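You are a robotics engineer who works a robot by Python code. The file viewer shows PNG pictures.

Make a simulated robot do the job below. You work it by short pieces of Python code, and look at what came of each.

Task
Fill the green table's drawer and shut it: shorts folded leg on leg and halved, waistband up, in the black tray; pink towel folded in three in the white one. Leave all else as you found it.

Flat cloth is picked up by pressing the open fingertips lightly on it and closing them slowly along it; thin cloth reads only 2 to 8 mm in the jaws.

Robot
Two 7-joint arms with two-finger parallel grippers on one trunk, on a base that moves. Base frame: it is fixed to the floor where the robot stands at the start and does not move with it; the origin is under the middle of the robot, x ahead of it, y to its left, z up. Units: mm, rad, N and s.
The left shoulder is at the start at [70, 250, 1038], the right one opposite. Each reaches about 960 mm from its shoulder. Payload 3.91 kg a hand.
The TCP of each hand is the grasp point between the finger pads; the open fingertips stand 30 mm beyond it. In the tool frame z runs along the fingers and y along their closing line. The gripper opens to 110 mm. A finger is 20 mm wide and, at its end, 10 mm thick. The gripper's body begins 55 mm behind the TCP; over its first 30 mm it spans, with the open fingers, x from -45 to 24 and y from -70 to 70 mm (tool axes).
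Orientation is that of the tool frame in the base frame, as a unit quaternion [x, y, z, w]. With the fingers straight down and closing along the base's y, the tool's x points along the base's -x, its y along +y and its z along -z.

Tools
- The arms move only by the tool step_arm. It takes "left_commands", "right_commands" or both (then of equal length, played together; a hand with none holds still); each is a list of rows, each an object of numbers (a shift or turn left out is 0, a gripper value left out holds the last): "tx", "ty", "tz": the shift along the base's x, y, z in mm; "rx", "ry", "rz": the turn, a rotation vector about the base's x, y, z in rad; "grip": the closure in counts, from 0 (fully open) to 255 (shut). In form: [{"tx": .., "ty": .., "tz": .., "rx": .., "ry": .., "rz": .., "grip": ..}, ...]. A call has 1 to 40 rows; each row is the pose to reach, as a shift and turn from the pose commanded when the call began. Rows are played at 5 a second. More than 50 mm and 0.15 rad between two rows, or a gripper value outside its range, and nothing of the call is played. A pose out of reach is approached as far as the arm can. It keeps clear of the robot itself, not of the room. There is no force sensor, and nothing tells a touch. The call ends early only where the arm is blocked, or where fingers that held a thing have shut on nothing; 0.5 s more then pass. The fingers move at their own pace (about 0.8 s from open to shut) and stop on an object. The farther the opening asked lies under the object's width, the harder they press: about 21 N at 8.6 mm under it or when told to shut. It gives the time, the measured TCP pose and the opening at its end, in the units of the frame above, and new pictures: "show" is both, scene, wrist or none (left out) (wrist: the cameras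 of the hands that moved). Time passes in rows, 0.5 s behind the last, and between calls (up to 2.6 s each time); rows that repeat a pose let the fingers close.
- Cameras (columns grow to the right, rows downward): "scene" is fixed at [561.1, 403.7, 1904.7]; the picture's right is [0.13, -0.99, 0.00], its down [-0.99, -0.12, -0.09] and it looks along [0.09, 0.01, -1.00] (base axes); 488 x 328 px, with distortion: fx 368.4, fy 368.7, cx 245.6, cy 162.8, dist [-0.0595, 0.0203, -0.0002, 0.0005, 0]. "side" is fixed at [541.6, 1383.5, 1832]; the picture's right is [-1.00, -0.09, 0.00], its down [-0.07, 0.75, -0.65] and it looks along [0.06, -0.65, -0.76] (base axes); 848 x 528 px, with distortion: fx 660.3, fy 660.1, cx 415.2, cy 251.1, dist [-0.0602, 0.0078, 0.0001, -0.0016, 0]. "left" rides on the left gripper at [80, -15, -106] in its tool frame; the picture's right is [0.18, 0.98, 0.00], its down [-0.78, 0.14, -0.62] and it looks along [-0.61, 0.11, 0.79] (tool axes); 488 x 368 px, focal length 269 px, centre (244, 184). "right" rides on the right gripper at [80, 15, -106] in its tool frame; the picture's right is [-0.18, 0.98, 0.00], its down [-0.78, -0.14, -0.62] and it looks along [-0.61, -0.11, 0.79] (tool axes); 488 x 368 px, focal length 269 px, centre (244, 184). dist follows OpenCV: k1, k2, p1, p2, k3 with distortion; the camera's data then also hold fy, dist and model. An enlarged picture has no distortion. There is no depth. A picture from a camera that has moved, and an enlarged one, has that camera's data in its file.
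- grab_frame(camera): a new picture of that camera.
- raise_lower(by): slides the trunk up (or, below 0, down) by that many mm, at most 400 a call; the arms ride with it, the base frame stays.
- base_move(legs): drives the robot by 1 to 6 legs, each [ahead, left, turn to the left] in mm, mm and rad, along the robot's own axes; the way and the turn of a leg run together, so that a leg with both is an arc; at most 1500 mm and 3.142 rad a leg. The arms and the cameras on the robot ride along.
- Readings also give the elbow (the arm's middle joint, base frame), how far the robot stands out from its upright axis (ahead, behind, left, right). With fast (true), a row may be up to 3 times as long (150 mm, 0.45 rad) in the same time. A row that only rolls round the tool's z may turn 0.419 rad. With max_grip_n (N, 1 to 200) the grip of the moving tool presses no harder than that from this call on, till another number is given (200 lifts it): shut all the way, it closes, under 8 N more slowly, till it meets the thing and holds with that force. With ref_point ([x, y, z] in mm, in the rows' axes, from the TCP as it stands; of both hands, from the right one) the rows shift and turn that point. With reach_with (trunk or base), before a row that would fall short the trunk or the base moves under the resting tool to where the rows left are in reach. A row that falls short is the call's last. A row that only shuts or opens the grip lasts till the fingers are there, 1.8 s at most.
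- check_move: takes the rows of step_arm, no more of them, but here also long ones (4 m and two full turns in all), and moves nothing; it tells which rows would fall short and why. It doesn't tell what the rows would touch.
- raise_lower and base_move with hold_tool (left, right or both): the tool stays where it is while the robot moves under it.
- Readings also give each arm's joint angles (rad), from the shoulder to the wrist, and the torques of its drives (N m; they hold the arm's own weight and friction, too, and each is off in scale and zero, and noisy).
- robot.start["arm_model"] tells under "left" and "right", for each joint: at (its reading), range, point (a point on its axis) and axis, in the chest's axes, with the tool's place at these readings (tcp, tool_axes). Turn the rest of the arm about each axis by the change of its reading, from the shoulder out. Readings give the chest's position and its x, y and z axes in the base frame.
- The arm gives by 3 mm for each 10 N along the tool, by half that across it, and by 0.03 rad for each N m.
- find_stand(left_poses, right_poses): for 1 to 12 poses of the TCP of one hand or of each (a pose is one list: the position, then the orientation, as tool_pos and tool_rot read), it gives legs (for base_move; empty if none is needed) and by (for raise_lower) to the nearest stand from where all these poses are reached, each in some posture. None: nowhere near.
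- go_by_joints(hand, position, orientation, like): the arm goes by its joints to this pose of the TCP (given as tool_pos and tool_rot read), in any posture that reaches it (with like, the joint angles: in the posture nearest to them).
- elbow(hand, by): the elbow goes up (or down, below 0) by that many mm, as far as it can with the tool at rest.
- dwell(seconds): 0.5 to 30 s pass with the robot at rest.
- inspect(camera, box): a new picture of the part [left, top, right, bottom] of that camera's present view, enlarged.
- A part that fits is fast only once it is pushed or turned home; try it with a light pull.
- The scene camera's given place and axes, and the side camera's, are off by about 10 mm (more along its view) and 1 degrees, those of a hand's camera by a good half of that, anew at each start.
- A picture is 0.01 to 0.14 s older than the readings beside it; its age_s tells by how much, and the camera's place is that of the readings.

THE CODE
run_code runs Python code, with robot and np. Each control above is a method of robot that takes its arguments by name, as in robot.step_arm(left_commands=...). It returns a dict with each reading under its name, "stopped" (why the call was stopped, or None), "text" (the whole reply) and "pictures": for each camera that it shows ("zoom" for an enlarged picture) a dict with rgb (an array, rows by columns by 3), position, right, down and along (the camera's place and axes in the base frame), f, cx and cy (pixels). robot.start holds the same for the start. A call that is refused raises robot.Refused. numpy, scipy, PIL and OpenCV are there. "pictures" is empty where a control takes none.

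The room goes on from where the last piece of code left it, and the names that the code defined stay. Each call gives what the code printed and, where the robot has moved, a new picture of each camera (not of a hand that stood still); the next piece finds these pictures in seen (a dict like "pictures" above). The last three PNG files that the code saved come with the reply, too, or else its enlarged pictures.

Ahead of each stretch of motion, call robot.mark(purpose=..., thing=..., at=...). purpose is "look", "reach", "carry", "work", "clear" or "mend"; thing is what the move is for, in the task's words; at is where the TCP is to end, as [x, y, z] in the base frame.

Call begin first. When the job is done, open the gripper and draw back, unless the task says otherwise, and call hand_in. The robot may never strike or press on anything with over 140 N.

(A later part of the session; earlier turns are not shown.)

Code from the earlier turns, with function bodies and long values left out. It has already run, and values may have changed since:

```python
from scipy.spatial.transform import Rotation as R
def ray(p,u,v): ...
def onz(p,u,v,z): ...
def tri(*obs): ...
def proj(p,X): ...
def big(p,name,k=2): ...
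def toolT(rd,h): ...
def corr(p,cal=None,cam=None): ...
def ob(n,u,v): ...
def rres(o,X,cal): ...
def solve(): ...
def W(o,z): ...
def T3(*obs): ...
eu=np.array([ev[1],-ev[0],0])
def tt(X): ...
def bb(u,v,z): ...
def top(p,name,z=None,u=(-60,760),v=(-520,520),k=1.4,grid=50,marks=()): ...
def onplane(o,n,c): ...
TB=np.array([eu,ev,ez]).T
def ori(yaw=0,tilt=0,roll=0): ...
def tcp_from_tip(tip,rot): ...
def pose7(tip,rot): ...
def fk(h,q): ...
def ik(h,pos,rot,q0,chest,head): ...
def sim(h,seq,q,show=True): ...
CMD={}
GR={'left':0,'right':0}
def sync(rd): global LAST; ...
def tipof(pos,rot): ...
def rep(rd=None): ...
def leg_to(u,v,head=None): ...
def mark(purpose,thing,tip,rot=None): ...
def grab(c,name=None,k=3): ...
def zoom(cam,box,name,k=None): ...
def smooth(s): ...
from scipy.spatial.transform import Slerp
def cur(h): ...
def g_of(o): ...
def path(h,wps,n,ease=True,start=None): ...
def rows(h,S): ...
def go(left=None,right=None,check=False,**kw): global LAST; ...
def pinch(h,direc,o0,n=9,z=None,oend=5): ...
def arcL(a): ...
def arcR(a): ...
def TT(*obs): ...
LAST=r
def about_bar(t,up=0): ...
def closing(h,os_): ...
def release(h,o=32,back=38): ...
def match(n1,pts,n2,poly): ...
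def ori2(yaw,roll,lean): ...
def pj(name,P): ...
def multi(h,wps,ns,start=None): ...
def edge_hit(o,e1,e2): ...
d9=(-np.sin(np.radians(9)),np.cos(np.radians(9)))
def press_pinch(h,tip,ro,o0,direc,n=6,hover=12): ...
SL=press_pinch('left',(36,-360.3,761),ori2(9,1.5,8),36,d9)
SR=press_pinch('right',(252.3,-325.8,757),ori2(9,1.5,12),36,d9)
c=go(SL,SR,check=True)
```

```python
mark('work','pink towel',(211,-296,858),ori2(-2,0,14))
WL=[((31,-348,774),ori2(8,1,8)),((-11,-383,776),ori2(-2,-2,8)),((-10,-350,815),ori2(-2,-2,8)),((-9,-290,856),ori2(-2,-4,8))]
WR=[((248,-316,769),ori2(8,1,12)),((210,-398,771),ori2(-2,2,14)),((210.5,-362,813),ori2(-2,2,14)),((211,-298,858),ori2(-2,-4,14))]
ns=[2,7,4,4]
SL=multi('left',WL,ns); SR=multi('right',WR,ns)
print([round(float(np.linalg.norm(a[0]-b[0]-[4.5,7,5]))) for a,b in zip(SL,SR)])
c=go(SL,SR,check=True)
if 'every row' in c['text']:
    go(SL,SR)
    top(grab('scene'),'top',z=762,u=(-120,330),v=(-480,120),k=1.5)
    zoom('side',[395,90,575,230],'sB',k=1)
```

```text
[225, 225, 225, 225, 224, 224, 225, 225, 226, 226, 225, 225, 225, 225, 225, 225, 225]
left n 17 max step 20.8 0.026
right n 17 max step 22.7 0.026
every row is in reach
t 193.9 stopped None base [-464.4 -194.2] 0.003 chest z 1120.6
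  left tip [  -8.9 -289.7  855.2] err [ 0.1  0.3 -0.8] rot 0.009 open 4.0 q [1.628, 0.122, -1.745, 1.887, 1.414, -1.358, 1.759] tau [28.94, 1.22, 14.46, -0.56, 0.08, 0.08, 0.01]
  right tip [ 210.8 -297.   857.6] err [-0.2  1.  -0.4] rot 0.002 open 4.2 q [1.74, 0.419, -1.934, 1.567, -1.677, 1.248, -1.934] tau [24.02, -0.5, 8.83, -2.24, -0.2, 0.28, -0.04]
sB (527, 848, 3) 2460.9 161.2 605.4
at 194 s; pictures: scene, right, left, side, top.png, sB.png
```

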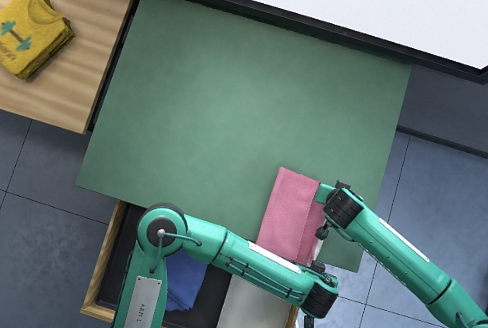

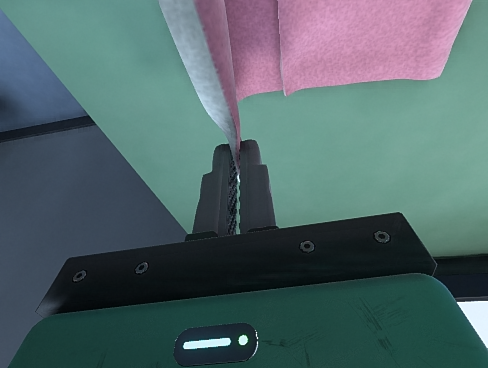

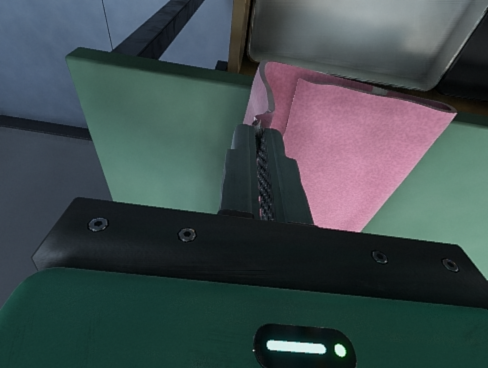

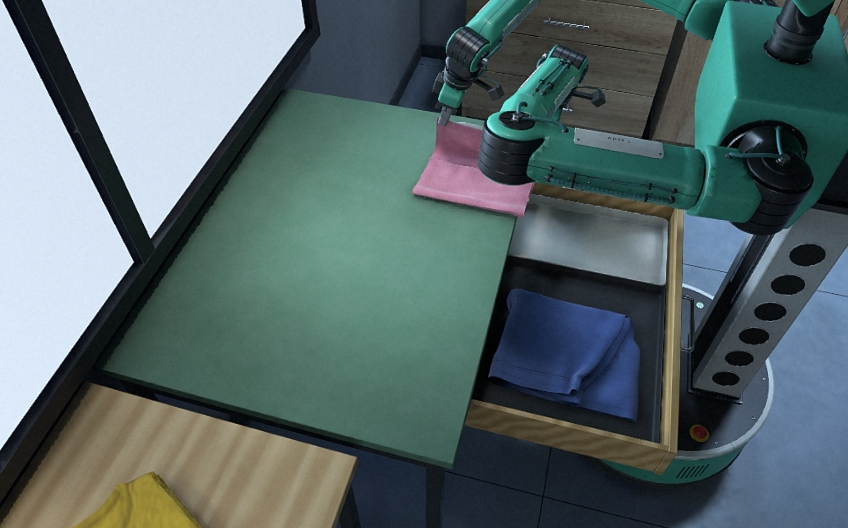

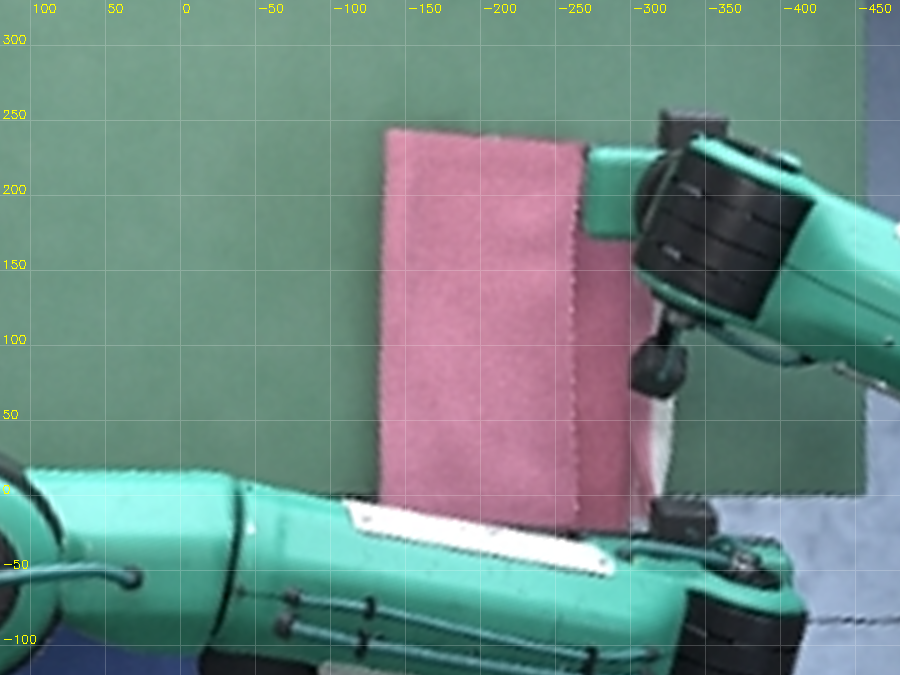

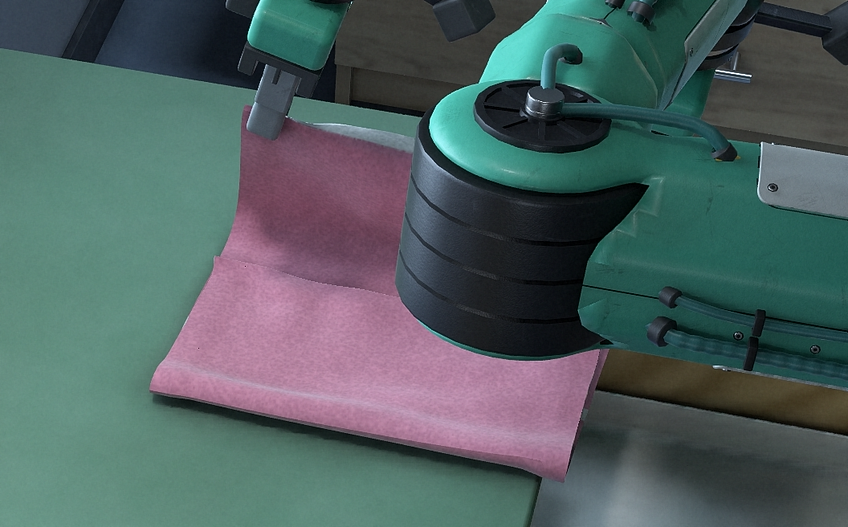

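```python
mark('work','pink towel',(224,-173,783),ori2(-3,-28,14))
WL=[((-4,-232,828),ori2(-3,-16,8)),((3,-170,788),ori2(-3,-28,8))]
WR=[((217,-238,828),ori2(-3,-16,14)),((224,-174,783),ori2(-3,-28,14))]
ns=[5,6]
SL=multi('left',WL,ns); SR=multi('right',WR,ns)
print([round(float(np.linalg.norm(a[0]-b[0]-[4.5,7,5]))) for a,b in zip(SL,SR)])
c=go(SL,SR,check=True)
if 'every row' in c['text']:
    go(SL,SR)
    top(grab('scene'),'top',z=768,u=(-120,330),v=(-480,120),k=1.5)
    zoom('side',[395,100,575,240],'sB',k=1)
```

```text
[225, 225, 225, 225, 226, 226, 226, 226, 226, 226, 226]
left n 11 max step 14.4 0.042
right n 11 max step 14.9 0.042
every row is in reach
t 197.2 stopped None base [-464.4 -194.2] 0.003 chest z 1115.3
  left tip [   3.1 -168.8  787.2] err [ 0.1  1.2 -0.8] rot 0.006 open 4.0 q [1.408, 0.675, -1.78, 2.124, 1.189, -0.881, 1.511] tau [25.0, 0.92, 12.85, 2.36, 0.11, 0.33, 0.08]
  right tip [ 224.2 -172.5  782.8] err [ 0.2  1.5 -0.2] rot 0.001 open 4.2 q [1.592, -0.148, -2.065, 1.012, -1.695, 1.524, -1.955] tau [25.99, 0.37, 6.05, -3.2, -0.43, 0.56, -0.1]
sB (527, 848, 3) 2463.9 161.0 568.0
at 197 s; pictures: scene, right, left, side, top.png, sB.png
```

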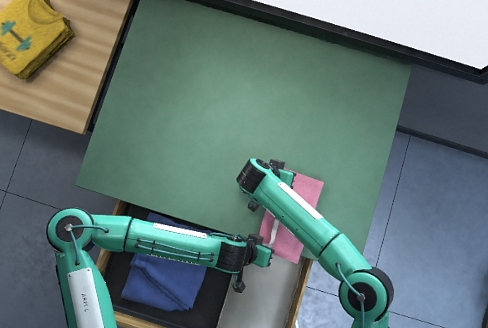

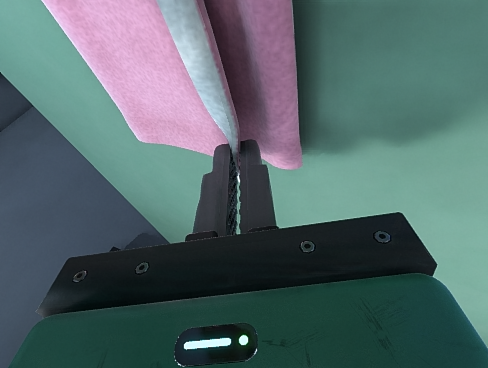

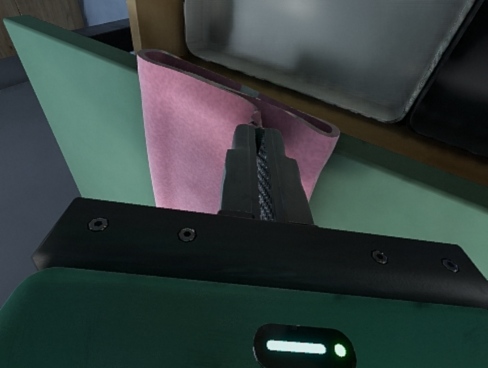

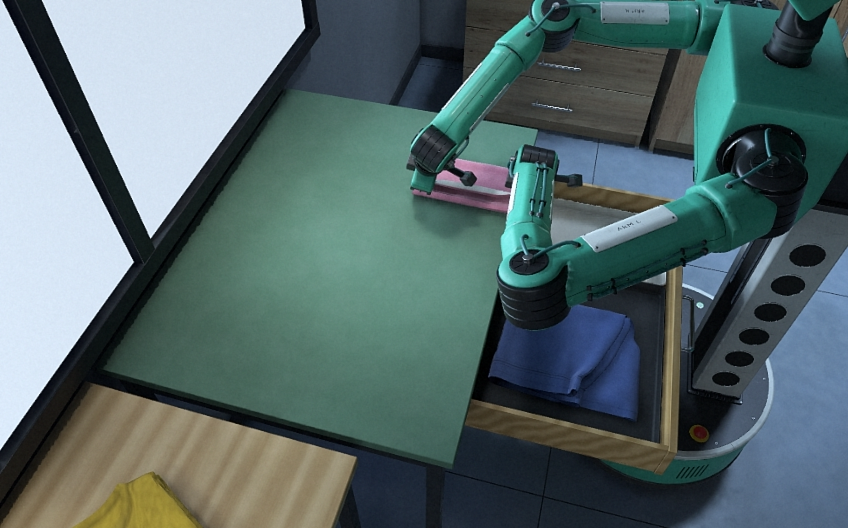

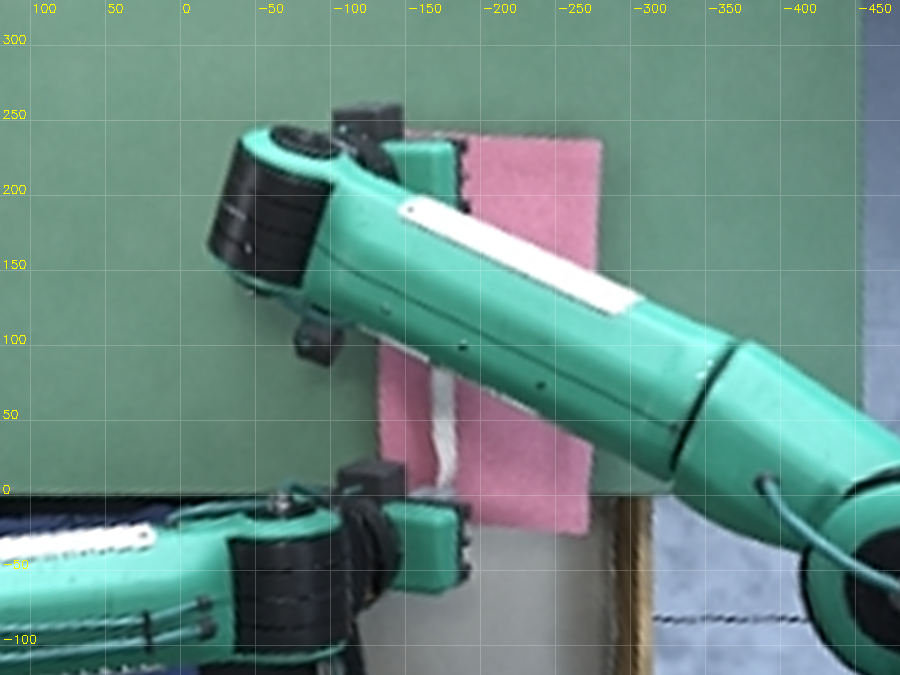

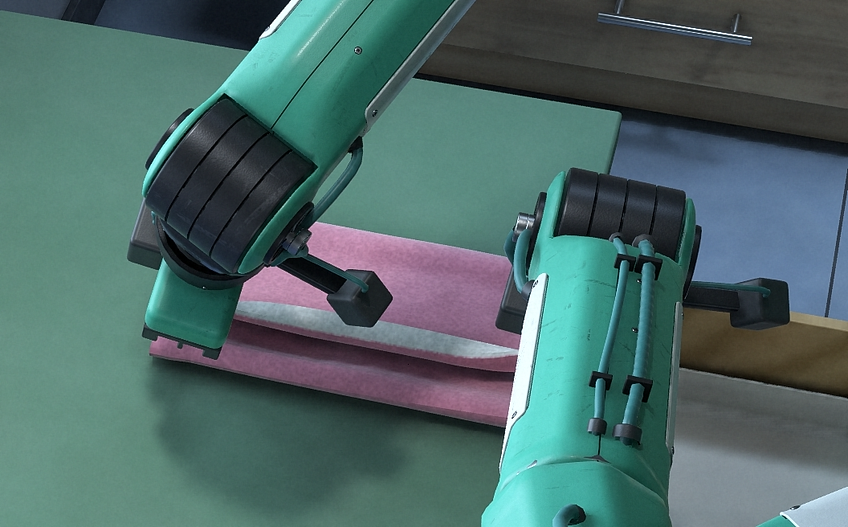

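```python
B=(-464,-194,1116); B2=(-704,-194,1116)
for yw in (90,-90):
    print('yaw',yw)
    sim('left',[((0,-140,830),ori2(-3,-24,8),B),((-30,-150,830),ori(yw*.33,25,-10),B),((-50,-180,810),ori(yw*.66,45,0),B),((-45,-204,780),ori(yw,65),B),((-2,-204,762),ori(yw,65),B),((-242,-204,762),ori(yw,65),B2),((-262,-204,730),ori(yw,40),B2),((-262,-204,680),ori(yw,18),B2),((-270,-204,780),ori(yw,18),B2),((-430,0,780),ori(yw,10),B2),((-430,0,670),ori(yw,10),B2),((-50,0,670),ori(yw,20),B2)],np.array(LAST['left_joint angles']))
    sim('right',[((224,-140,830),ori2(-3,-24,14),B),((120,-200,850),ori(yw*.33,25,-10),B),((10,-220,840),ori(yw*.66,45,0),B),((-45,-204,780),ori(yw,65),B),((-2,-204,762),ori(yw,65),B),((-242,-204,762),ori(yw,65),B2),((-262,-204,730),ori(yw,40),B2),((-262,-204,680),ori(yw,18),B2),((-270,-204,780),ori(yw,18),B2)],np.array(LAST['right_joint angles']))
for yw in (90,-90): print(yw,(TB.T@ori(yw,65).as_matrix()).round(2))
```

```text
yaw 90
l [   0 -140  830] [ 1.5  0.7 -1.8  2.2  1.3 -1.   1.5] 0.0 [ -90.  309. 1093.]
l [ -30 -150  830] [ 1.4  0.6 -1.7  2.3  0.8 -1.5  2.4] 0.0 [ -53.  247. 1052.]
l [ -50 -180  810] [ 1.2  0.3 -1.8  2.3  0.4 -1.9  3. ] 0.0 [-39. 151. 967.]
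l [ -45 -204  780] [ 0.6  0.3 -1.6  2.2 -0.6 -1.9  3. ] 0.0 [-183.  153.  793.]
l [  -2 -204  762] [ 0.6  0.3 -1.5  2.1 -0.5 -1.7  3. ] 0.0 [-186.  161.  794.]
l [-242 -204  762] [ 0.6  0.3 -1.5  2.1 -0.5 -1.7  3. ] 0.0 [-426.  161.  794.]
l [-262 -204  730] [ 0.5  0.3 -1.3  2.1 -0.1 -1.8  2.9] 0.0 [-435.  147.  784.]
l [-262 -204  680] [ 0.5  0.2 -1.1  2.   0.3 -1.8  2.8] 0.0 [-441.  131.  777.]
l [-270 -204  780] [ 0.8  0.2 -1.2  2.1  0.6 -2.   3. ] 0.2 [-359.  135.  841.]
l [-430    0  780] [ 0.5  0.8 -1.   2.5  0.9 -2.   3. ] 55.4 [-477.  321.  864.]
l [-430    0  670] [ 0.3  0.9 -1.2  2.5  0.4 -1.6  2.9] 0.0 [-553.  361.  873.]
l [-50   0 670] [ 0.8  0.6 -1.   1.6  0.7 -1.4  2.4] 0.0 [-389.  261.  880.]
r [ 224 -140  830] [ 1.6 -0.2 -2.   1.  -1.7  1.5 -2. ] 0.0 [  -8. -354. 1134.]
r [ 120 -200  850] [ 1.8  0.2 -2.   1.8 -1.9  1.3 -2. ] 0.0 [  -9. -504. 1192.]
r [  10 -220  840] [ 1.8  0.2 -2.2  2.3 -2.4  1.5 -1.9] 0.0 [  -9. -499. 1197.]
r [ -45 -204  780] [ 1.7 -0.3 -2.5  2.2 -2.6  1.9 -1.9] 0.0 [ -15. -330. 1135.]
r [  -2 -204  762] [ 1.7 -0.2 -2.5  2.1 -2.7  1.8 -1.9] 0.0 [ -11. -343. 1141.]
r [-242 -204  762] [ 1.7 -0.2 -2.5  2.1 -2.7  1.8 -1.9] 0.0 [-251. -343. 1141.]
r [-262 -204  730] [ 1.7 -0.1 -2.4  2.2 -2.5  1.3 -2.1] 0.0 [-242. -405. 1165.]
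r [-262 -204  680] [ 1.7  0.  -2.4  2.  -2.2  1.  -2.5] 0.0 [-239. -450. 1151.]
r [-270 -204  780] [ 1.9  0.1 -2.3  2.1 -2.   1.  -2.6] 0.0 [-255. -472. 1232.]
yaw -90
l [   0 -140  830] [ 1.5  0.7 -1.8  2.2  1.3 -1.   1.5] 0.0 [ -90.  309. 1093.]
l [ -30 -150  830] [ 1.6  0.5 -1.9  2.3  0.9 -1.3  1.5] 0.0 [ -39.  233. 1120.]
l [ -50 -180  810] [ 1.7  0.1 -2.2  2.3  0.7 -1.7  1.4] 0.0 [   2.   73. 1139.]
l [ -45 -204  780] [ 1.6 -0.3 -2.4  2.2  0.5 -1.9  1.2] 0.0 [ -15.  -64. 1128.]
l [  -2 -204  762] [ 1.7 -0.2 -2.5  2.1  0.5 -1.8  1.2] 0.0 [ -11.  -50. 1133.]
l [-242 -204  762] [ 1.7 -0.2 -2.5  2.1  0.5 -1.8  1.2] 0.0 [-251.  -50. 1133.]
l [-262 -204  730] [ 1.7 -0.1 -2.4  2.1  0.7 -1.4  1. ] 0.0 [-241.   12. 1152.]
l [-262 -204  680] [ 1.6  0.  -2.3  2.   1.  -1.   0.6] 0.0 [-237.   58. 1134.]
l [-270 -204  780] [ 1.8  0.1 -2.2  2.1  1.2 -1.1  0.6] 0.0 [-249.   79. 1211.]
l [-430    0  780] [ 1.9  0.5 -2.5  2.5  1.1 -0.9  0.5] 55.4 [-293.  223. 1234.]
l [-430    0  670] [ 1.5  0.6 -2.5  2.5  0.5 -1.2  0.7] 0.0 [-302.  269. 1079.]
l [-50   0 670] [ 1.6  0.5 -2.3  1.6  1.1 -0.7 -0.2] 0.0 [-279.  234. 1119.]
r [ 224 -140  830] [ 1.6 -0.2 -2.   1.  -1.7  1.5 -2. ] 0.0 [  -8. -354. 1134.]
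r [ 120 -200  850] [ 1.7  0.2 -1.9  1.8 -2.   1.5 -1. ] 0.0 [  -5. -520. 1148.]
r [  10 -220  840] [ 1.4  0.4 -1.8  2.3 -2.6  1.8 -0.2] 0.0 [ -21. -564. 1051.]
r [ -45 -204  780] [ 1.5 -0.1 -2.4  2.2 -2.8  2.   1. ] 0.0 [  -2. -394. 1079.]
r [  -2 -204  762] [ 1.5 -0.1 -2.4  2.1 -2.8  1.9  1. ] 0.0 [   0. -409. 1089.]
r [-242 -204  762] [ 1.5 -0.1 -2.4  2.1 -2.8  1.9  1. ] 0.0 [-240. -409. 1089.]
r [-262 -204  730] [ 1.6  0.1 -2.3  2.2 -2.6  1.5  0.8] 0.0 [-238. -465. 1103.]
r [-262 -204  680] [ 1.5  0.2 -2.2  2.  -2.2  1.2  0.5] 0.0 [-242. -505. 1087.]
r [-270 -204  780] [ 1.7  0.2 -2.1  2.1 -2.   1.2  0.5] 0.0 [-246. -521. 1157.]
90 [[-0.  -0.4  0.9]
 [-1.   0.  -0. ]
 [-0.  -0.9 -0.4]]
-90 [[-0.   0.4  0.9]
 [ 1.   0.  -0. ]
 [-0.   0.9 -0.4]]
at 197 s; pictures: none, as the robot has not moved
```

```python
mark('clear','pink towel',(222,-120,845),ori2(-3,-20,14))
SL=[];SR=[]
for h,S in (('left',SL),('right',SR)):
    t,rr=cur(h); t=t+(np.array([0,3.,0]) if h=='right' else np.array([0,1.,0]))
    S+= [(t,rr,g_of(13)),(t+[0,3,2],rr,g_of(20)),(t+[0,14,4],rr,g_of(20)),(t+[0,30,7],rr,g_of(20)),(t+[0,44,20],rr,g_of(22))]
SL+=multi('left',[((-5,-112,850),ori2(-3,-20,8),26)],[2],start=SL[-1])
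SR+=multi('right',[((222,-120,845),ori2(-3,-20,14),26)],[2],start=SR[-1])
c=go(SL,SR,check=True)
if 'every row' in c['text']:
    go(SL,SR)
    top(grab('scene'),'top',z=770,u=(-120,330),v=(-480,120),k=1.5)
    grab('left','lB',k=2); grab('right','rB',k=2)
```

```text
left n 7 max step 22.8 0.07
right n 7 max step 22.0 0.07
every row is in reach
t 199.8 stopped None base [-464.4 -194.2] 0.003 chest z 1116.3
  left tip [  -5.  -112.3  849.2] err [-0.  -0.3 -0.8] rot 0.002 open 26.0 q [1.588, 0.773, -1.778, 2.229, 1.36, -1.047, 1.466] tau [24.82, -0.92, 13.16, 0.09, 0.17, 0.23, -0.02]
  right tip [ 221.9 -121.1  845. ] err [-0.1 -1.1 -0. ] rot 0.006 open 25.6 q [1.665, -0.164, -1.955, 1.014, -1.635, 1.522, -1.948] tau [25.42, 0.48, 6.54, -3.4, -0.29, 0.48, -0.12]
at 200 s; pictures: scene, right, left, side, top.png, lB.png, rB.png
```

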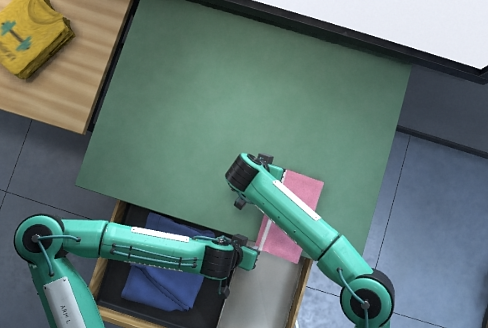

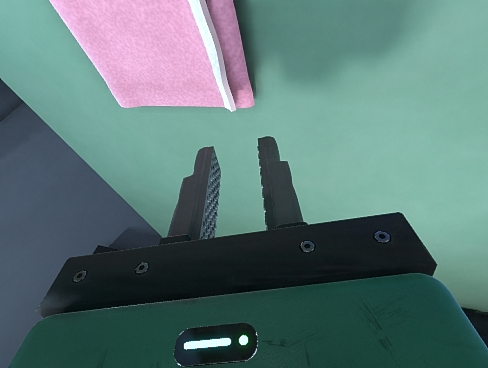

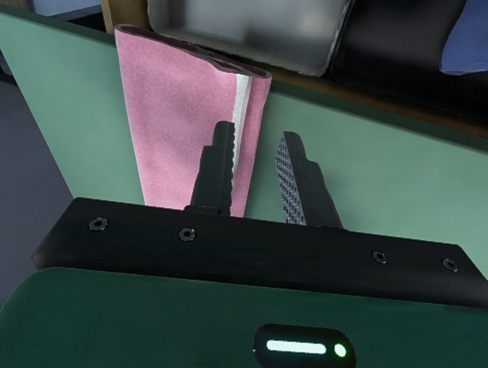

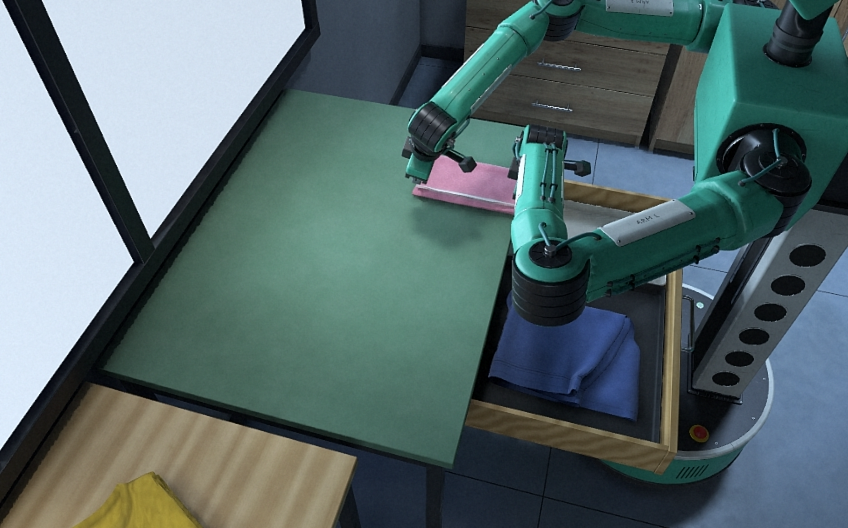

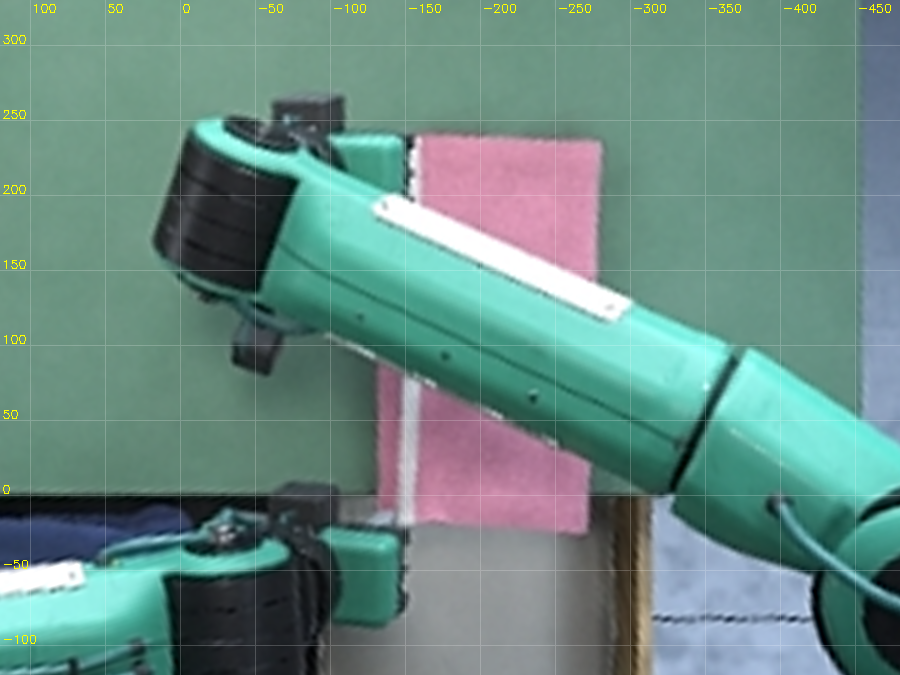

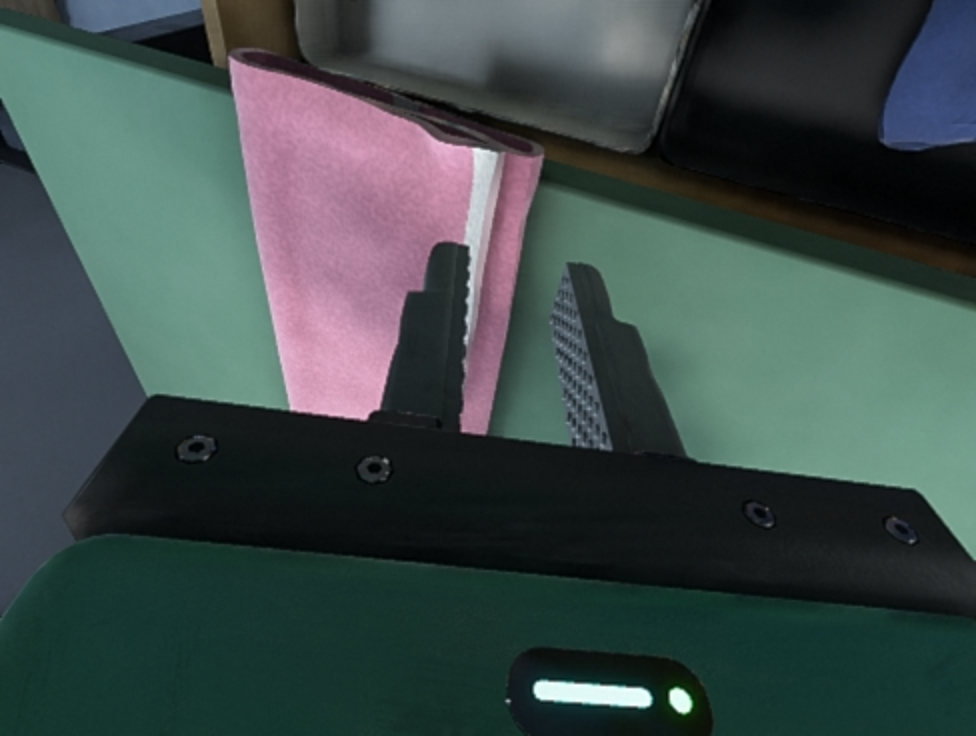

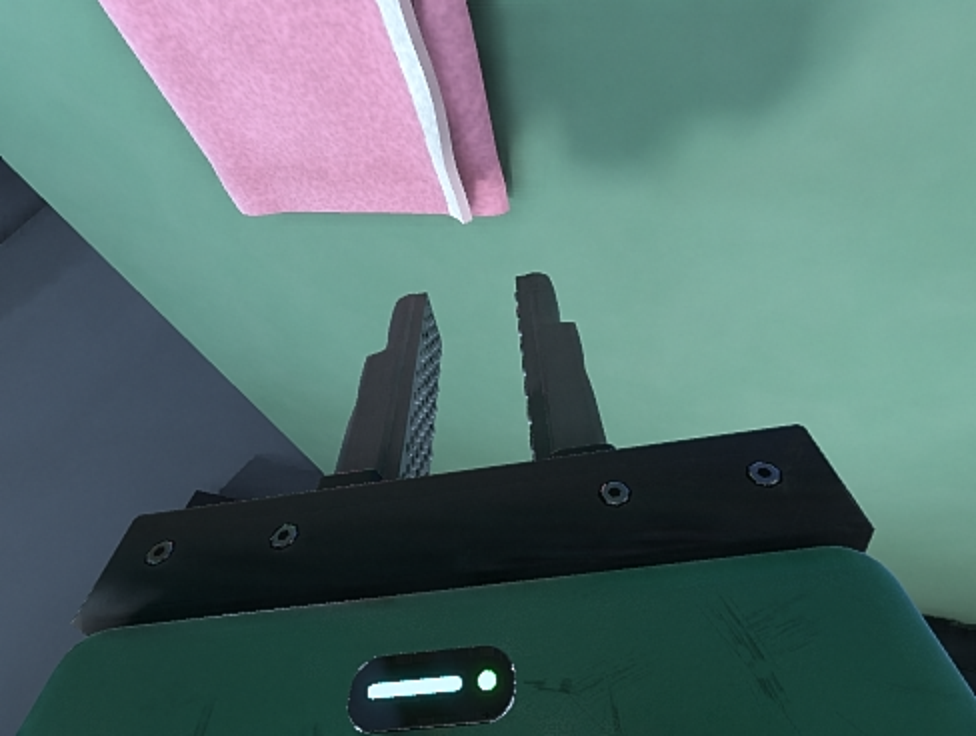

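```python
for bu in (-715,-745):
    B2=(bu,-194,1116); du=bu+464.4; print(B2)
    sim('right',[((222+du,-121,845),ori2(-3,-20,14),B2),((-55,-170,815),ori(45,38,-10),B2),((-45,-204,775),ori(90,62),B2),((-2,-204,762),ori(90,62),B2),((-150,-204,762),ori(90,60),B2),((-250,-204,740),ori(90,40),B2),((-262,-204,680),ori(90,18),B2),((-270,-204,780),ori(90,18),B2),((-330,-400,880),ori(60,18),B2)],np.array(LAST['right_joint angles']))
    sim('left',[((-5+du,-112,849),ori2(-3,-20,8),B2),((-330,0,840),ori(-30,10,-10),B2),((-400,30,800),ori(-80,10),B2),((-413,20,720),ori(-90,10),B2),((-409,20,674),ori(-90,10),B2),((-200,20,674),ori(-90,18),B2),((-32,20,674),ori(-90,20),B2),((-100,20,790),ori(-90,20),B2)],np.array(LAST['left_joint angles']))
```

```text
(-715, -194, 1116)
r [ -29. -121.  845.] [ 1.6 -0.2 -2.   1.  -1.6  1.5 -2. ] 0.0 [-259. -354. 1141.]
r [ -55 -170  815] [ 1.8  0.  -2.2  1.6 -2.1  1.2 -2.2] 0.0 [-253. -448. 1181.]
r [ -45 -204  775] [ 1.8 -0.  -2.5  1.7 -2.7  1.2 -2.3] 0.0 [-253. -427. 1174.]
r [  -2 -204  762] [ 1.7 -0.  -2.5  1.6 -2.7  1.1 -2.3] 0.0 [-251. -425. 1158.]
r [-150 -204  762] [ 1.7 -0.  -2.5  2.  -2.7  1.4 -2.2] 0.0 [-252. -414. 1164.]
r [-250 -204  740] [ 1.7 -0.  -2.4  2.1 -2.5  1.3 -2.2] 0.0 [-252. -429. 1168.]
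r [-262 -204  680] [ 1.7  0.1 -2.3  2.  -2.2  1.  -2.5] 0.0 [-249. -463. 1142.]
r [-270 -204  780] [ 1.9  0.1 -2.2  2.1 -2.   1.  -2.6] 0.0 [-264. -485. 1220.]
r [-330 -400  880] [ 2.3  0.7 -2.5  2.5 -1.8  1.  -2.5] 21.3 [-400. -692. 1311.]
l [-256. -112.  849.] [ 1.6  0.8 -1.8  2.2  1.4 -1.   1.4] 0.0 [-351.  323. 1117.]
l [-330    0  840] [ 1.7  1.1 -1.9  2.5  1.2 -1.2  1. ] 0.0 [-436.  394. 1130.]
l [-400   30  800] [ 1.9  0.8 -2.4  2.5  1.2 -1.1  0.3] 38.9 [-382.  342. 1198.]
l [-413   20  720] [ 1.7  0.7 -2.5  2.5  0.7 -1.1  0.4] 12.9 [-339.  308. 1138.]
l [-409   20  674] [ 1.6  0.7 -2.5  2.4  0.6 -1.1  0.5] 0.0 [-337.  306. 1099.]
l [-200   20  674] [ 1.7  0.6 -2.5  2.   0.8 -0.8  0.2] 0.0 [-316.  276. 1147.]
l [-32  20 674] [ 1.6  0.5 -2.3  1.5  1.3 -0.7 -0.3] 0.0 [-289.  230. 1127.]
l [-100   20  790] [ 1.9  0.6 -2.3  1.9  1.3 -0.8 -0.2] 0.0 [-331.  281. 1209.]
(-745, -194, 1116)
r [ -59. -121.  845.] [ 1.6 -0.2 -2.   1.  -1.6  1.5 -2. ] 0.0 [-289. -354. 1141.]
r [ -55 -170  815] [ 1.7  0.  -2.2  1.5 -2.1  1.1 -2.3] 0.0 [-282. -444. 1176.]
r [ -45 -204  775] [ 1.7 -0.  -2.5  1.6 -2.7  1.1 -2.3] 0.0 [-281. -433. 1167.]
r [  -2 -204  762] [ 1.7 -0.  -2.5  1.5 -2.7  1.  -2.4] 0.0 [-280. -428. 1148.]
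r [-150 -204  762] [ 1.7 -0.  -2.5  1.9 -2.7  1.4 -2.2] 0.0 [-281. -426. 1163.]
r [-250 -204  740] [ 1.7  0.  -2.4  2.1 -2.5  1.3 -2.3] 0.0 [-282. -441. 1171.]
r [-262 -204  680] [ 1.7  0.1 -2.3  1.9 -2.1  0.9 -2.6] 0.0 [-280. -470. 1143.]
r [-270 -204  780] [ 1.9  0.2 -2.2  2.  -1.9  1.  -2.7] 0.0 [-294. -492. 1219.]
r [-330 -400  880] [ 2.2  0.8 -2.3  2.5 -1.9  1.1 -2.5] 0.0 [-433. -724. 1266.]
l [-286. -112.  849.] [ 1.6  0.8 -1.8  2.2  1.4 -1.   1.4] 0.0 [-381.  323. 1117.]
l [-330    0  840] [ 1.7  1.  -1.9  2.4  1.3 -1.2  0.9] 0.0 [-458.  388. 1132.]
l [-400   30  800] [ 1.8  0.9 -2.2  2.5  1.1 -1.2  0.2] 17.8 [-433.  369. 1157.]
l [-413   20  720] [ 1.6  0.9 -2.3  2.5  0.8 -1.2  0.3] 0.0 [-407.  349. 1102.]
l [-409   20  674] [ 1.5  0.8 -2.3  2.4  0.7 -1.1  0.3] 0.0 [-400.  339. 1073.]
l [-200   20  674] [ 1.6  0.7 -2.2  1.9  0.9 -0.9 -0. ] 0.0 [-365.  303. 1102.]
l [-32  20 674] [ 1.5  0.5 -2.1  1.4  1.2 -0.8 -0.5] 0.0 [-326.  242. 1081.]
l [-100   20  790] [ 1.7  0.7 -2.1  1.8  1.2 -1.  -0.4] 0.0 [-363.  299. 1153.]
at 200 s; pictures: none, as the robot has not moved
```

```python
mark('reach','pink towel',(-2,-202,762),ori(90,62))
r=robot.base_move(legs=[leg_to(-755,-194)]); sync(r); rep(r)
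top(grab('scene'),'top',z=768,u=(-120,330),v=(-480,120),k=1.5)
zoom('side',[400,140,560,240],'sB',k=1)
grab('right','rB',k=2)
```

```text
t 202.4 stopped None base [-758.2 -194.7] -0.002 chest z 1116.5
  left tip [-297.7 -116.3  849.3] err [0. 0. 0.] rot 0.0 open 26.0 q [1.588, 0.771, -1.778, 2.227, 1.36, -1.047, 1.464] tau [24.04, -0.37, 13.13, 0.26, 0.16, 0.29, 0.04]
  right tip [ -71.2 -126.9  844.7] err [0. 0. 0.] rot 0.0 open 25.6 q [1.665, -0.164, -1.955, 1.014, -1.635, 1.522, -1.948] tau [25.02, 0.35, 6.31, -2.94, -0.24, 0.54, -0.06]
sB (527, 848, 3) 3456.8 82.5 584.7
at 202 s; pictures: scene, right, left, side, top.png, sB.png, rB.png
```

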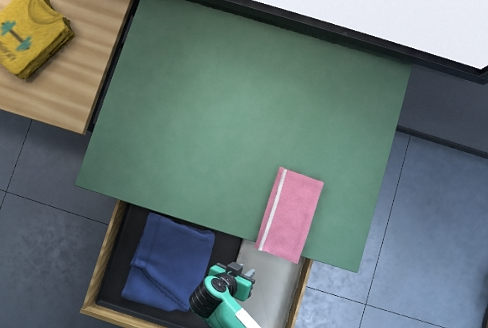

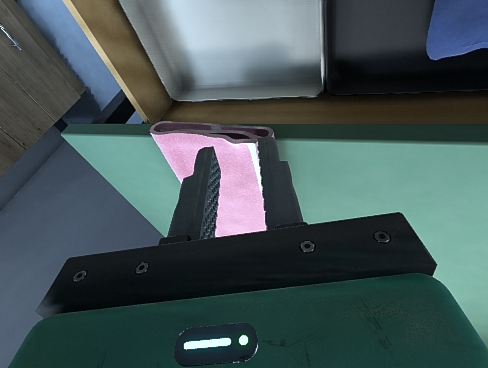

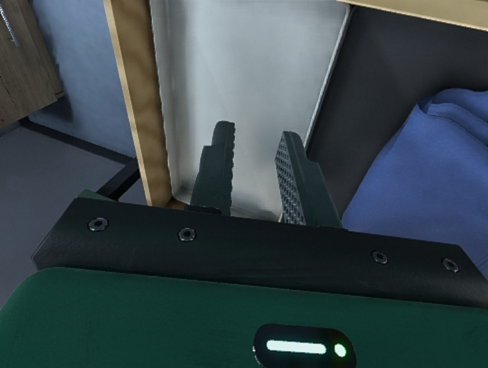

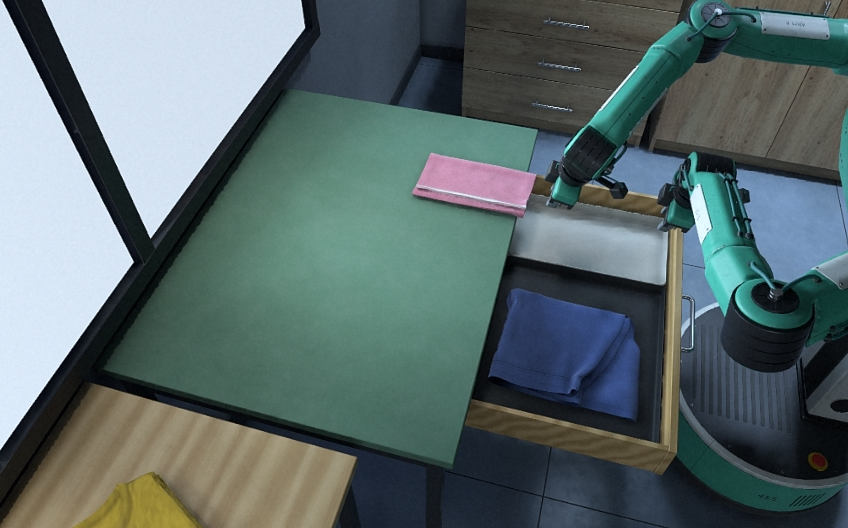

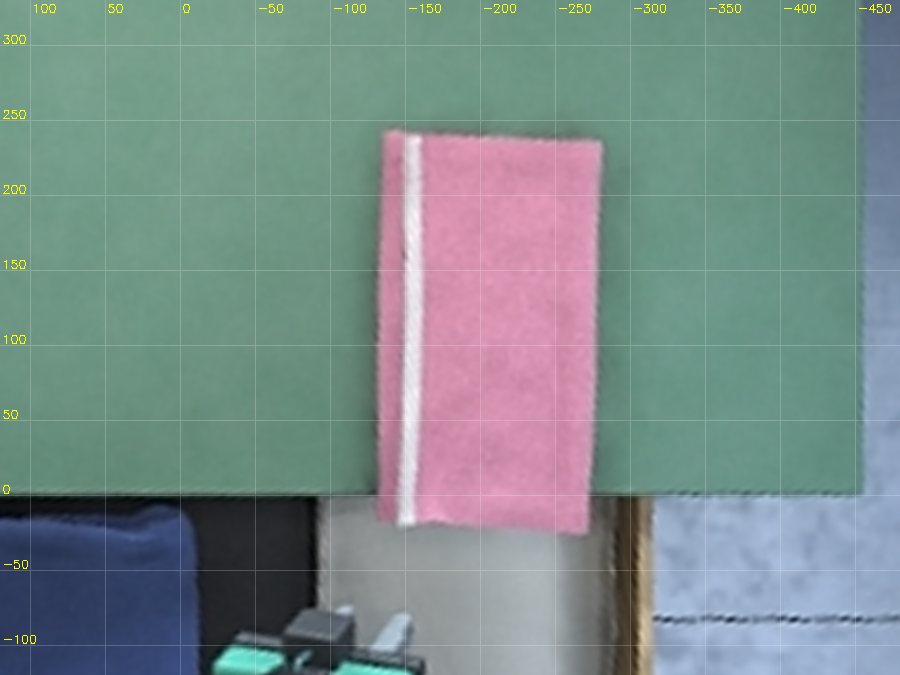

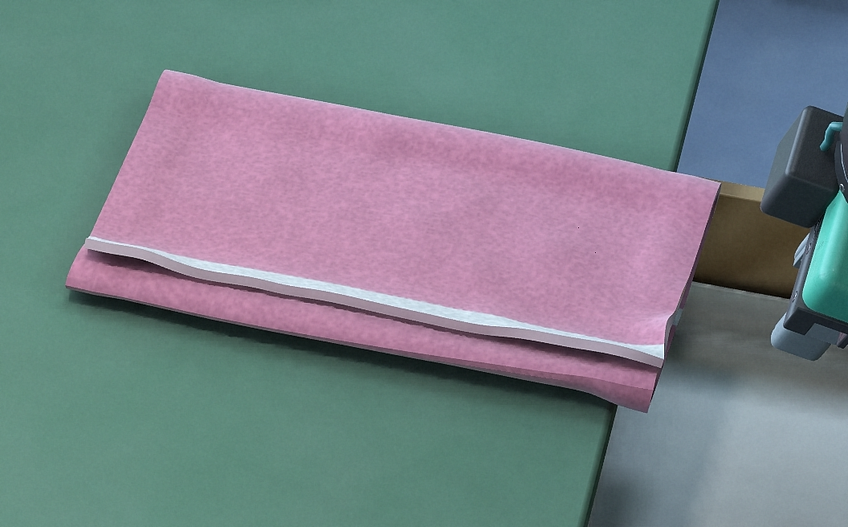

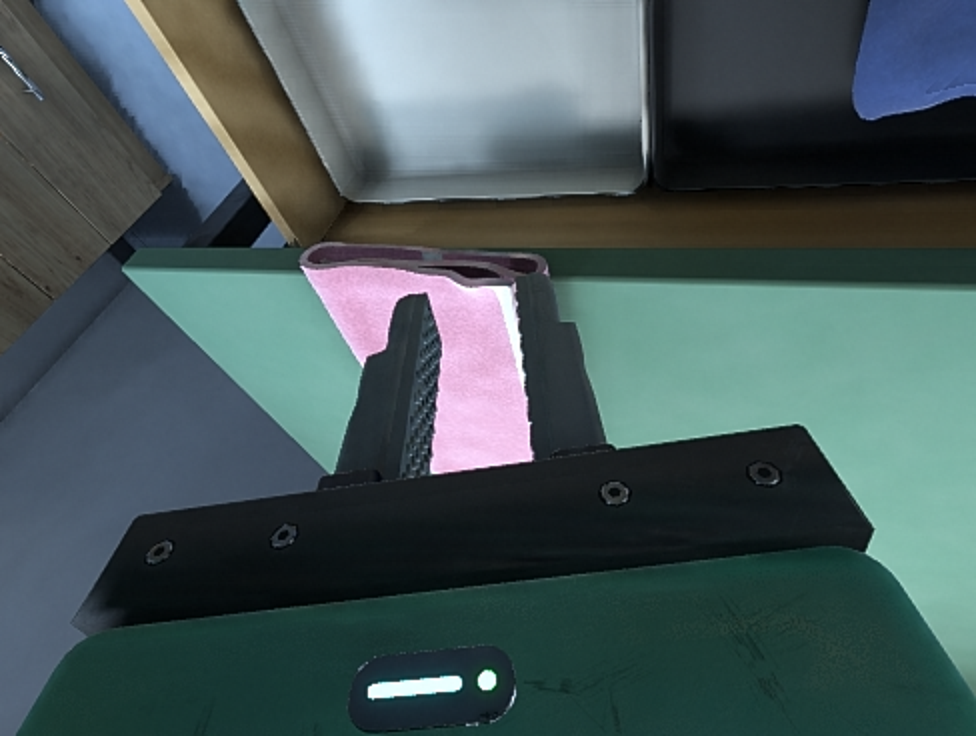

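```python
zoom('right',[135,95,295,175],'rC',k=2)
zoom('side',[505,165,550,225],'sC',k=1)
```

```text
rC (368, 488, 3) 821.1 332.4 333.4
sC (527, 848, 3) 5764.7 -560.2 754.8
at 202 s; pictures: rC.png, sC.png
```

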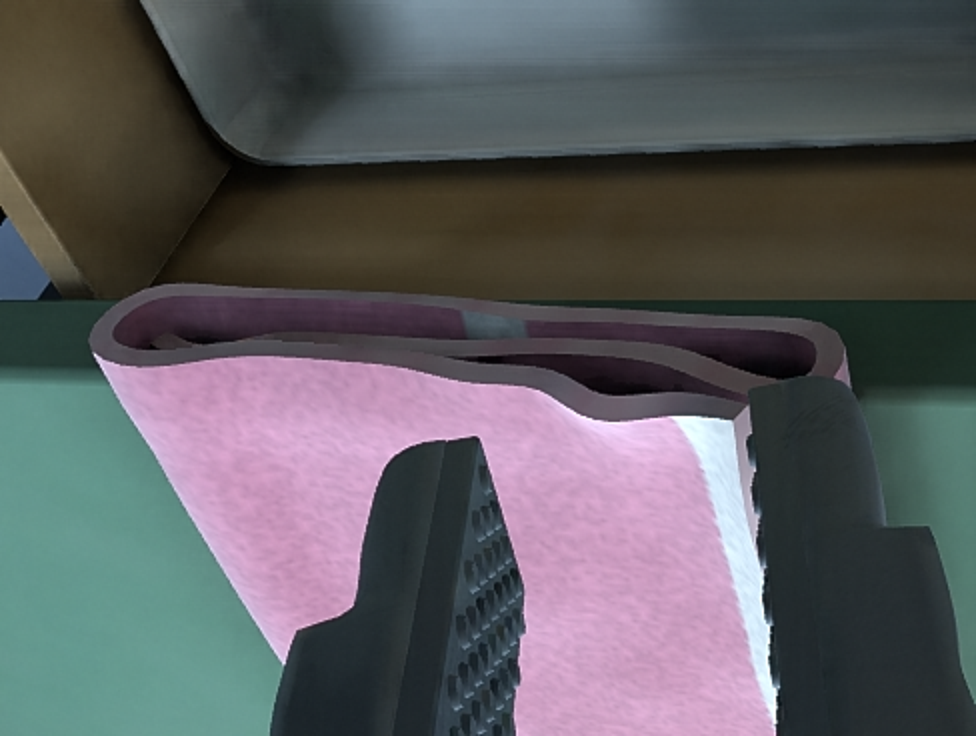

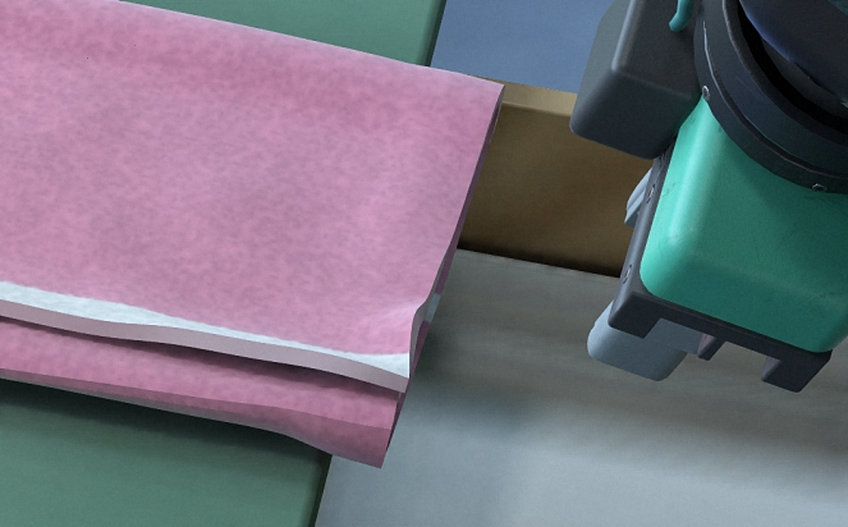

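```python
print('hem corner top',TT(ob('sC',409,377),ob('rC',733,418)))
print('stripe bottom',TT(ob('sC',430,321),ob('rC',526,313)))
print('-v top',TT(ob('sC',504,85),ob('rC',97,358)))
for px in [(495,310),(495,385),(495,352),(300,288),(300,356)]:
    print(px,[tt(onplane(ob('rC',*px),eu,bb(u,0,0)@eu)) for u in (-21,)])
print('table edge top',[tt(W(ob('rC',*px),755.5)) for px in [(20,378),(930,402)]], [tt(W(ob('rB',*px),755.5)) for px in [(125,268),(960,287)]])
print('table edge bottom',[tt(onplane(ob('rC',*px),eu,bb(1,0,0)@eu)) for px in [(20,300),(930,300)]])
print('tray rim',[tt(W(ob('rB',*px),674)) for px in [(240,0),(335,185),(490,198),(641,0),(645,170)]])
print('wall top',[tt(W(ob('rB',*px),725)) for px in [(152,0),(280,215)]])
```

```text
hem corner top (array([ -18.5, -146.4,  780.2]), [0.5, 0.5])
stripe bottom (array([ -19.4, -189.5,  758.5]), [0.9, 0.9])
-v top (array([ -24.4, -265.3,  776.5]), [0.6, 0.6])
(495, 310) [array([ -21. , -193.9,  758.7])]
(495, 385) [array([ -21. , -187. ,  776.6])]
(495, 352) [array([ -21. , -190. ,  768.9])]
(300, 288) [array([ -21. , -235.3,  753.3])]
(300, 356) [array([ -21. , -226.8,  770.8])]
table edge top [array([   0.9, -312.8,  755.5]), array([   0.5, -123.2,  755.5])] [array([  -0.4, -451.4,  755.5]), array([ -2.4,  29.2, 755.5])]
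table edge bottom [array([   1. , -328.3,  731.4]), array([   1. , -128.4,  729.9])]
tray rim [array([-120.4, -307.2,  674. ]), array([  -6.4, -308.5,  674. ]), array([   8.1, -196. ,  674. ]), array([-90.3, -99.7, 674. ]), array([ -6.9, -99.8, 674. ])]
wall top [array([-139.4, -309.2,  725. ]), array([ -20.3, -315.4,  725. ])]
at 202 s; pictures: none, as the robot has not moved
```

```python
RP=ori(90,62)
mark('reach','pink towel',(2,-203,764),RP)
r0=cur('right')[1]; sl=Slerp([0,1],R.concatenate([r0,RP])); print((RP*r0.inv()).magnitude())
SR=multi('right',[((-66,-150,838),sl(.25),30),((-58,-190,803),sl(.7),42),((-42,-203,770),RP,47),((-22,-203,765),RP,47),((2,-203,764),RP,47)],[5,7,5,2,3])
l0=cur('left')[1]; LH=ori(-90,10); sl2=Slerp([0,1],R.concatenate([l0,LH]))
SL=multi('left',[((-335,-30,838),sl2(.33),26),((-385,15,810),sl2(.75),26),((-402,20,790),LH,26)],[5,6,5])
def seg(t,r): 
    a=TB.T@r.apply([0,0,1.]); return np.array([t-a*k for k in (0,60,110,160,220)])
print([round(float(np.min(np.linalg.norm(seg(*SL[min(i,len(SL)-1)][:2])[:,None]-seg(*SR[i][:2])[None],axis=2)))) for i in range(len(SR))])
c=go(SL,SR,check=True)
if 'every row' in c['text']:
    go(SL,SR)
    zoom('right',[100,30,380,240],'rC',k=2)
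    zoom('side',[495,160,575,230],'sC',k=1)
```

```text
1.6128259192039416
[199, 196, 196, 197, 200, 201, 206, 212, 219, 226, 232, 239, 247, 256, 266, 276, 285, 291, 298, 303, 309, 314]
left n 22 max step 21.7 0.112
right n 22 max step 11.1 0.104
left hand would fall short: row 15, 16, 17, 18, 19, 20, 21, 22 (row 15: joint 4 at its end (1 is at the shoulder); short by 4.0 mm and 0.035 rad; the last pose is in reach with the trunk moved by 50.0 mm; with reach_with the robot looks for a place from which the rows are in reach)
at 202 s; pictures: scene, side
```

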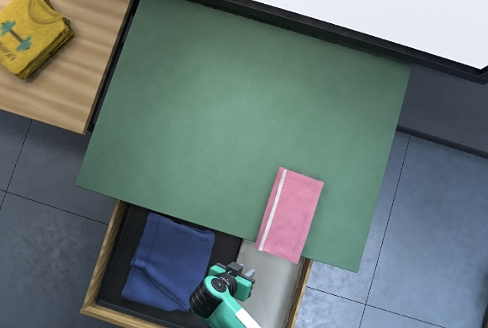

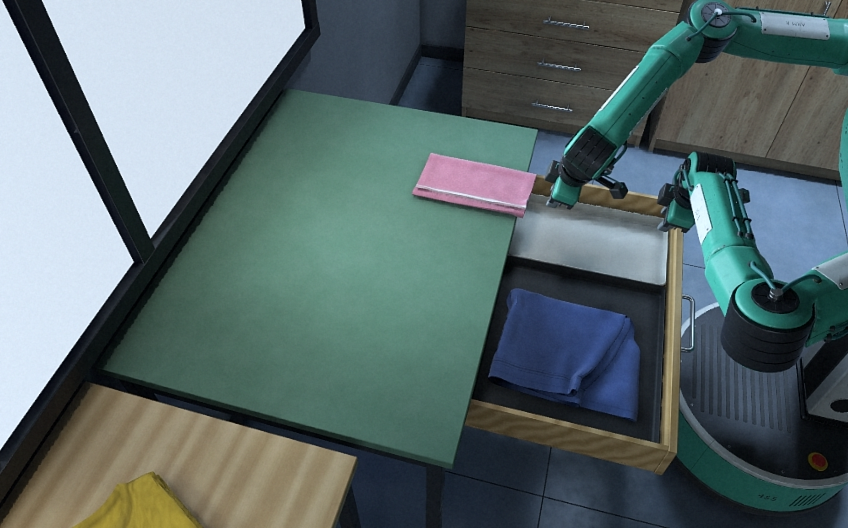

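```python
LH=ori(-90,5); sl2=Slerp([0,1],R.concatenate([l0,LH]))
SL=multi('left',[((-330,-30,832),sl2(.33),26),((-375,15,795),sl2(.75),26),((-400,20,765),LH,26)],[5,6,5])
c=go(SL,SR,check=True)
if 'every row' in c['text']:
    go(SL,SR)
    zoom('right',[100,30,380,240],'rC',k=2)
    zoom('side',[495,160,575,230],'sC',k=1)
```

```text
left n 22 max step 21.5 0.11
right n 22 max step 11.1 0.104
every row is in reach
t 208.0 stopped None base [-758.1 -194.7] -0.002 chest z 1117.0
  left tip [-400.7   20.1  764.9] err [-0.7  0.1 -0.1] rot 0.005 open 26.0 q [1.588, 0.941, -2.1, 2.459, 1.068, -1.248, 0.049] tau [18.88, 0.09, 9.14, 3.11, 0.1, -0.16, 0.05]
  right tip [   1.8 -202.7  764.8] err [-0.2  0.3  0.8] rot 0.006 open 46.6 q [1.66, 0.021, -2.421, 1.449, -2.724, 1.021, -2.438] tau [24.74, -0.19, 5.86, -2.96, -0.44, 0.86, -0.12]
rC (368, 488, 3) 469.2 251.0 269.4
sC (527, 848, 3) 4930.9 -475.0 684.3
at 208 s; pictures: scene, right, left, side, rC.png, sC.png
```

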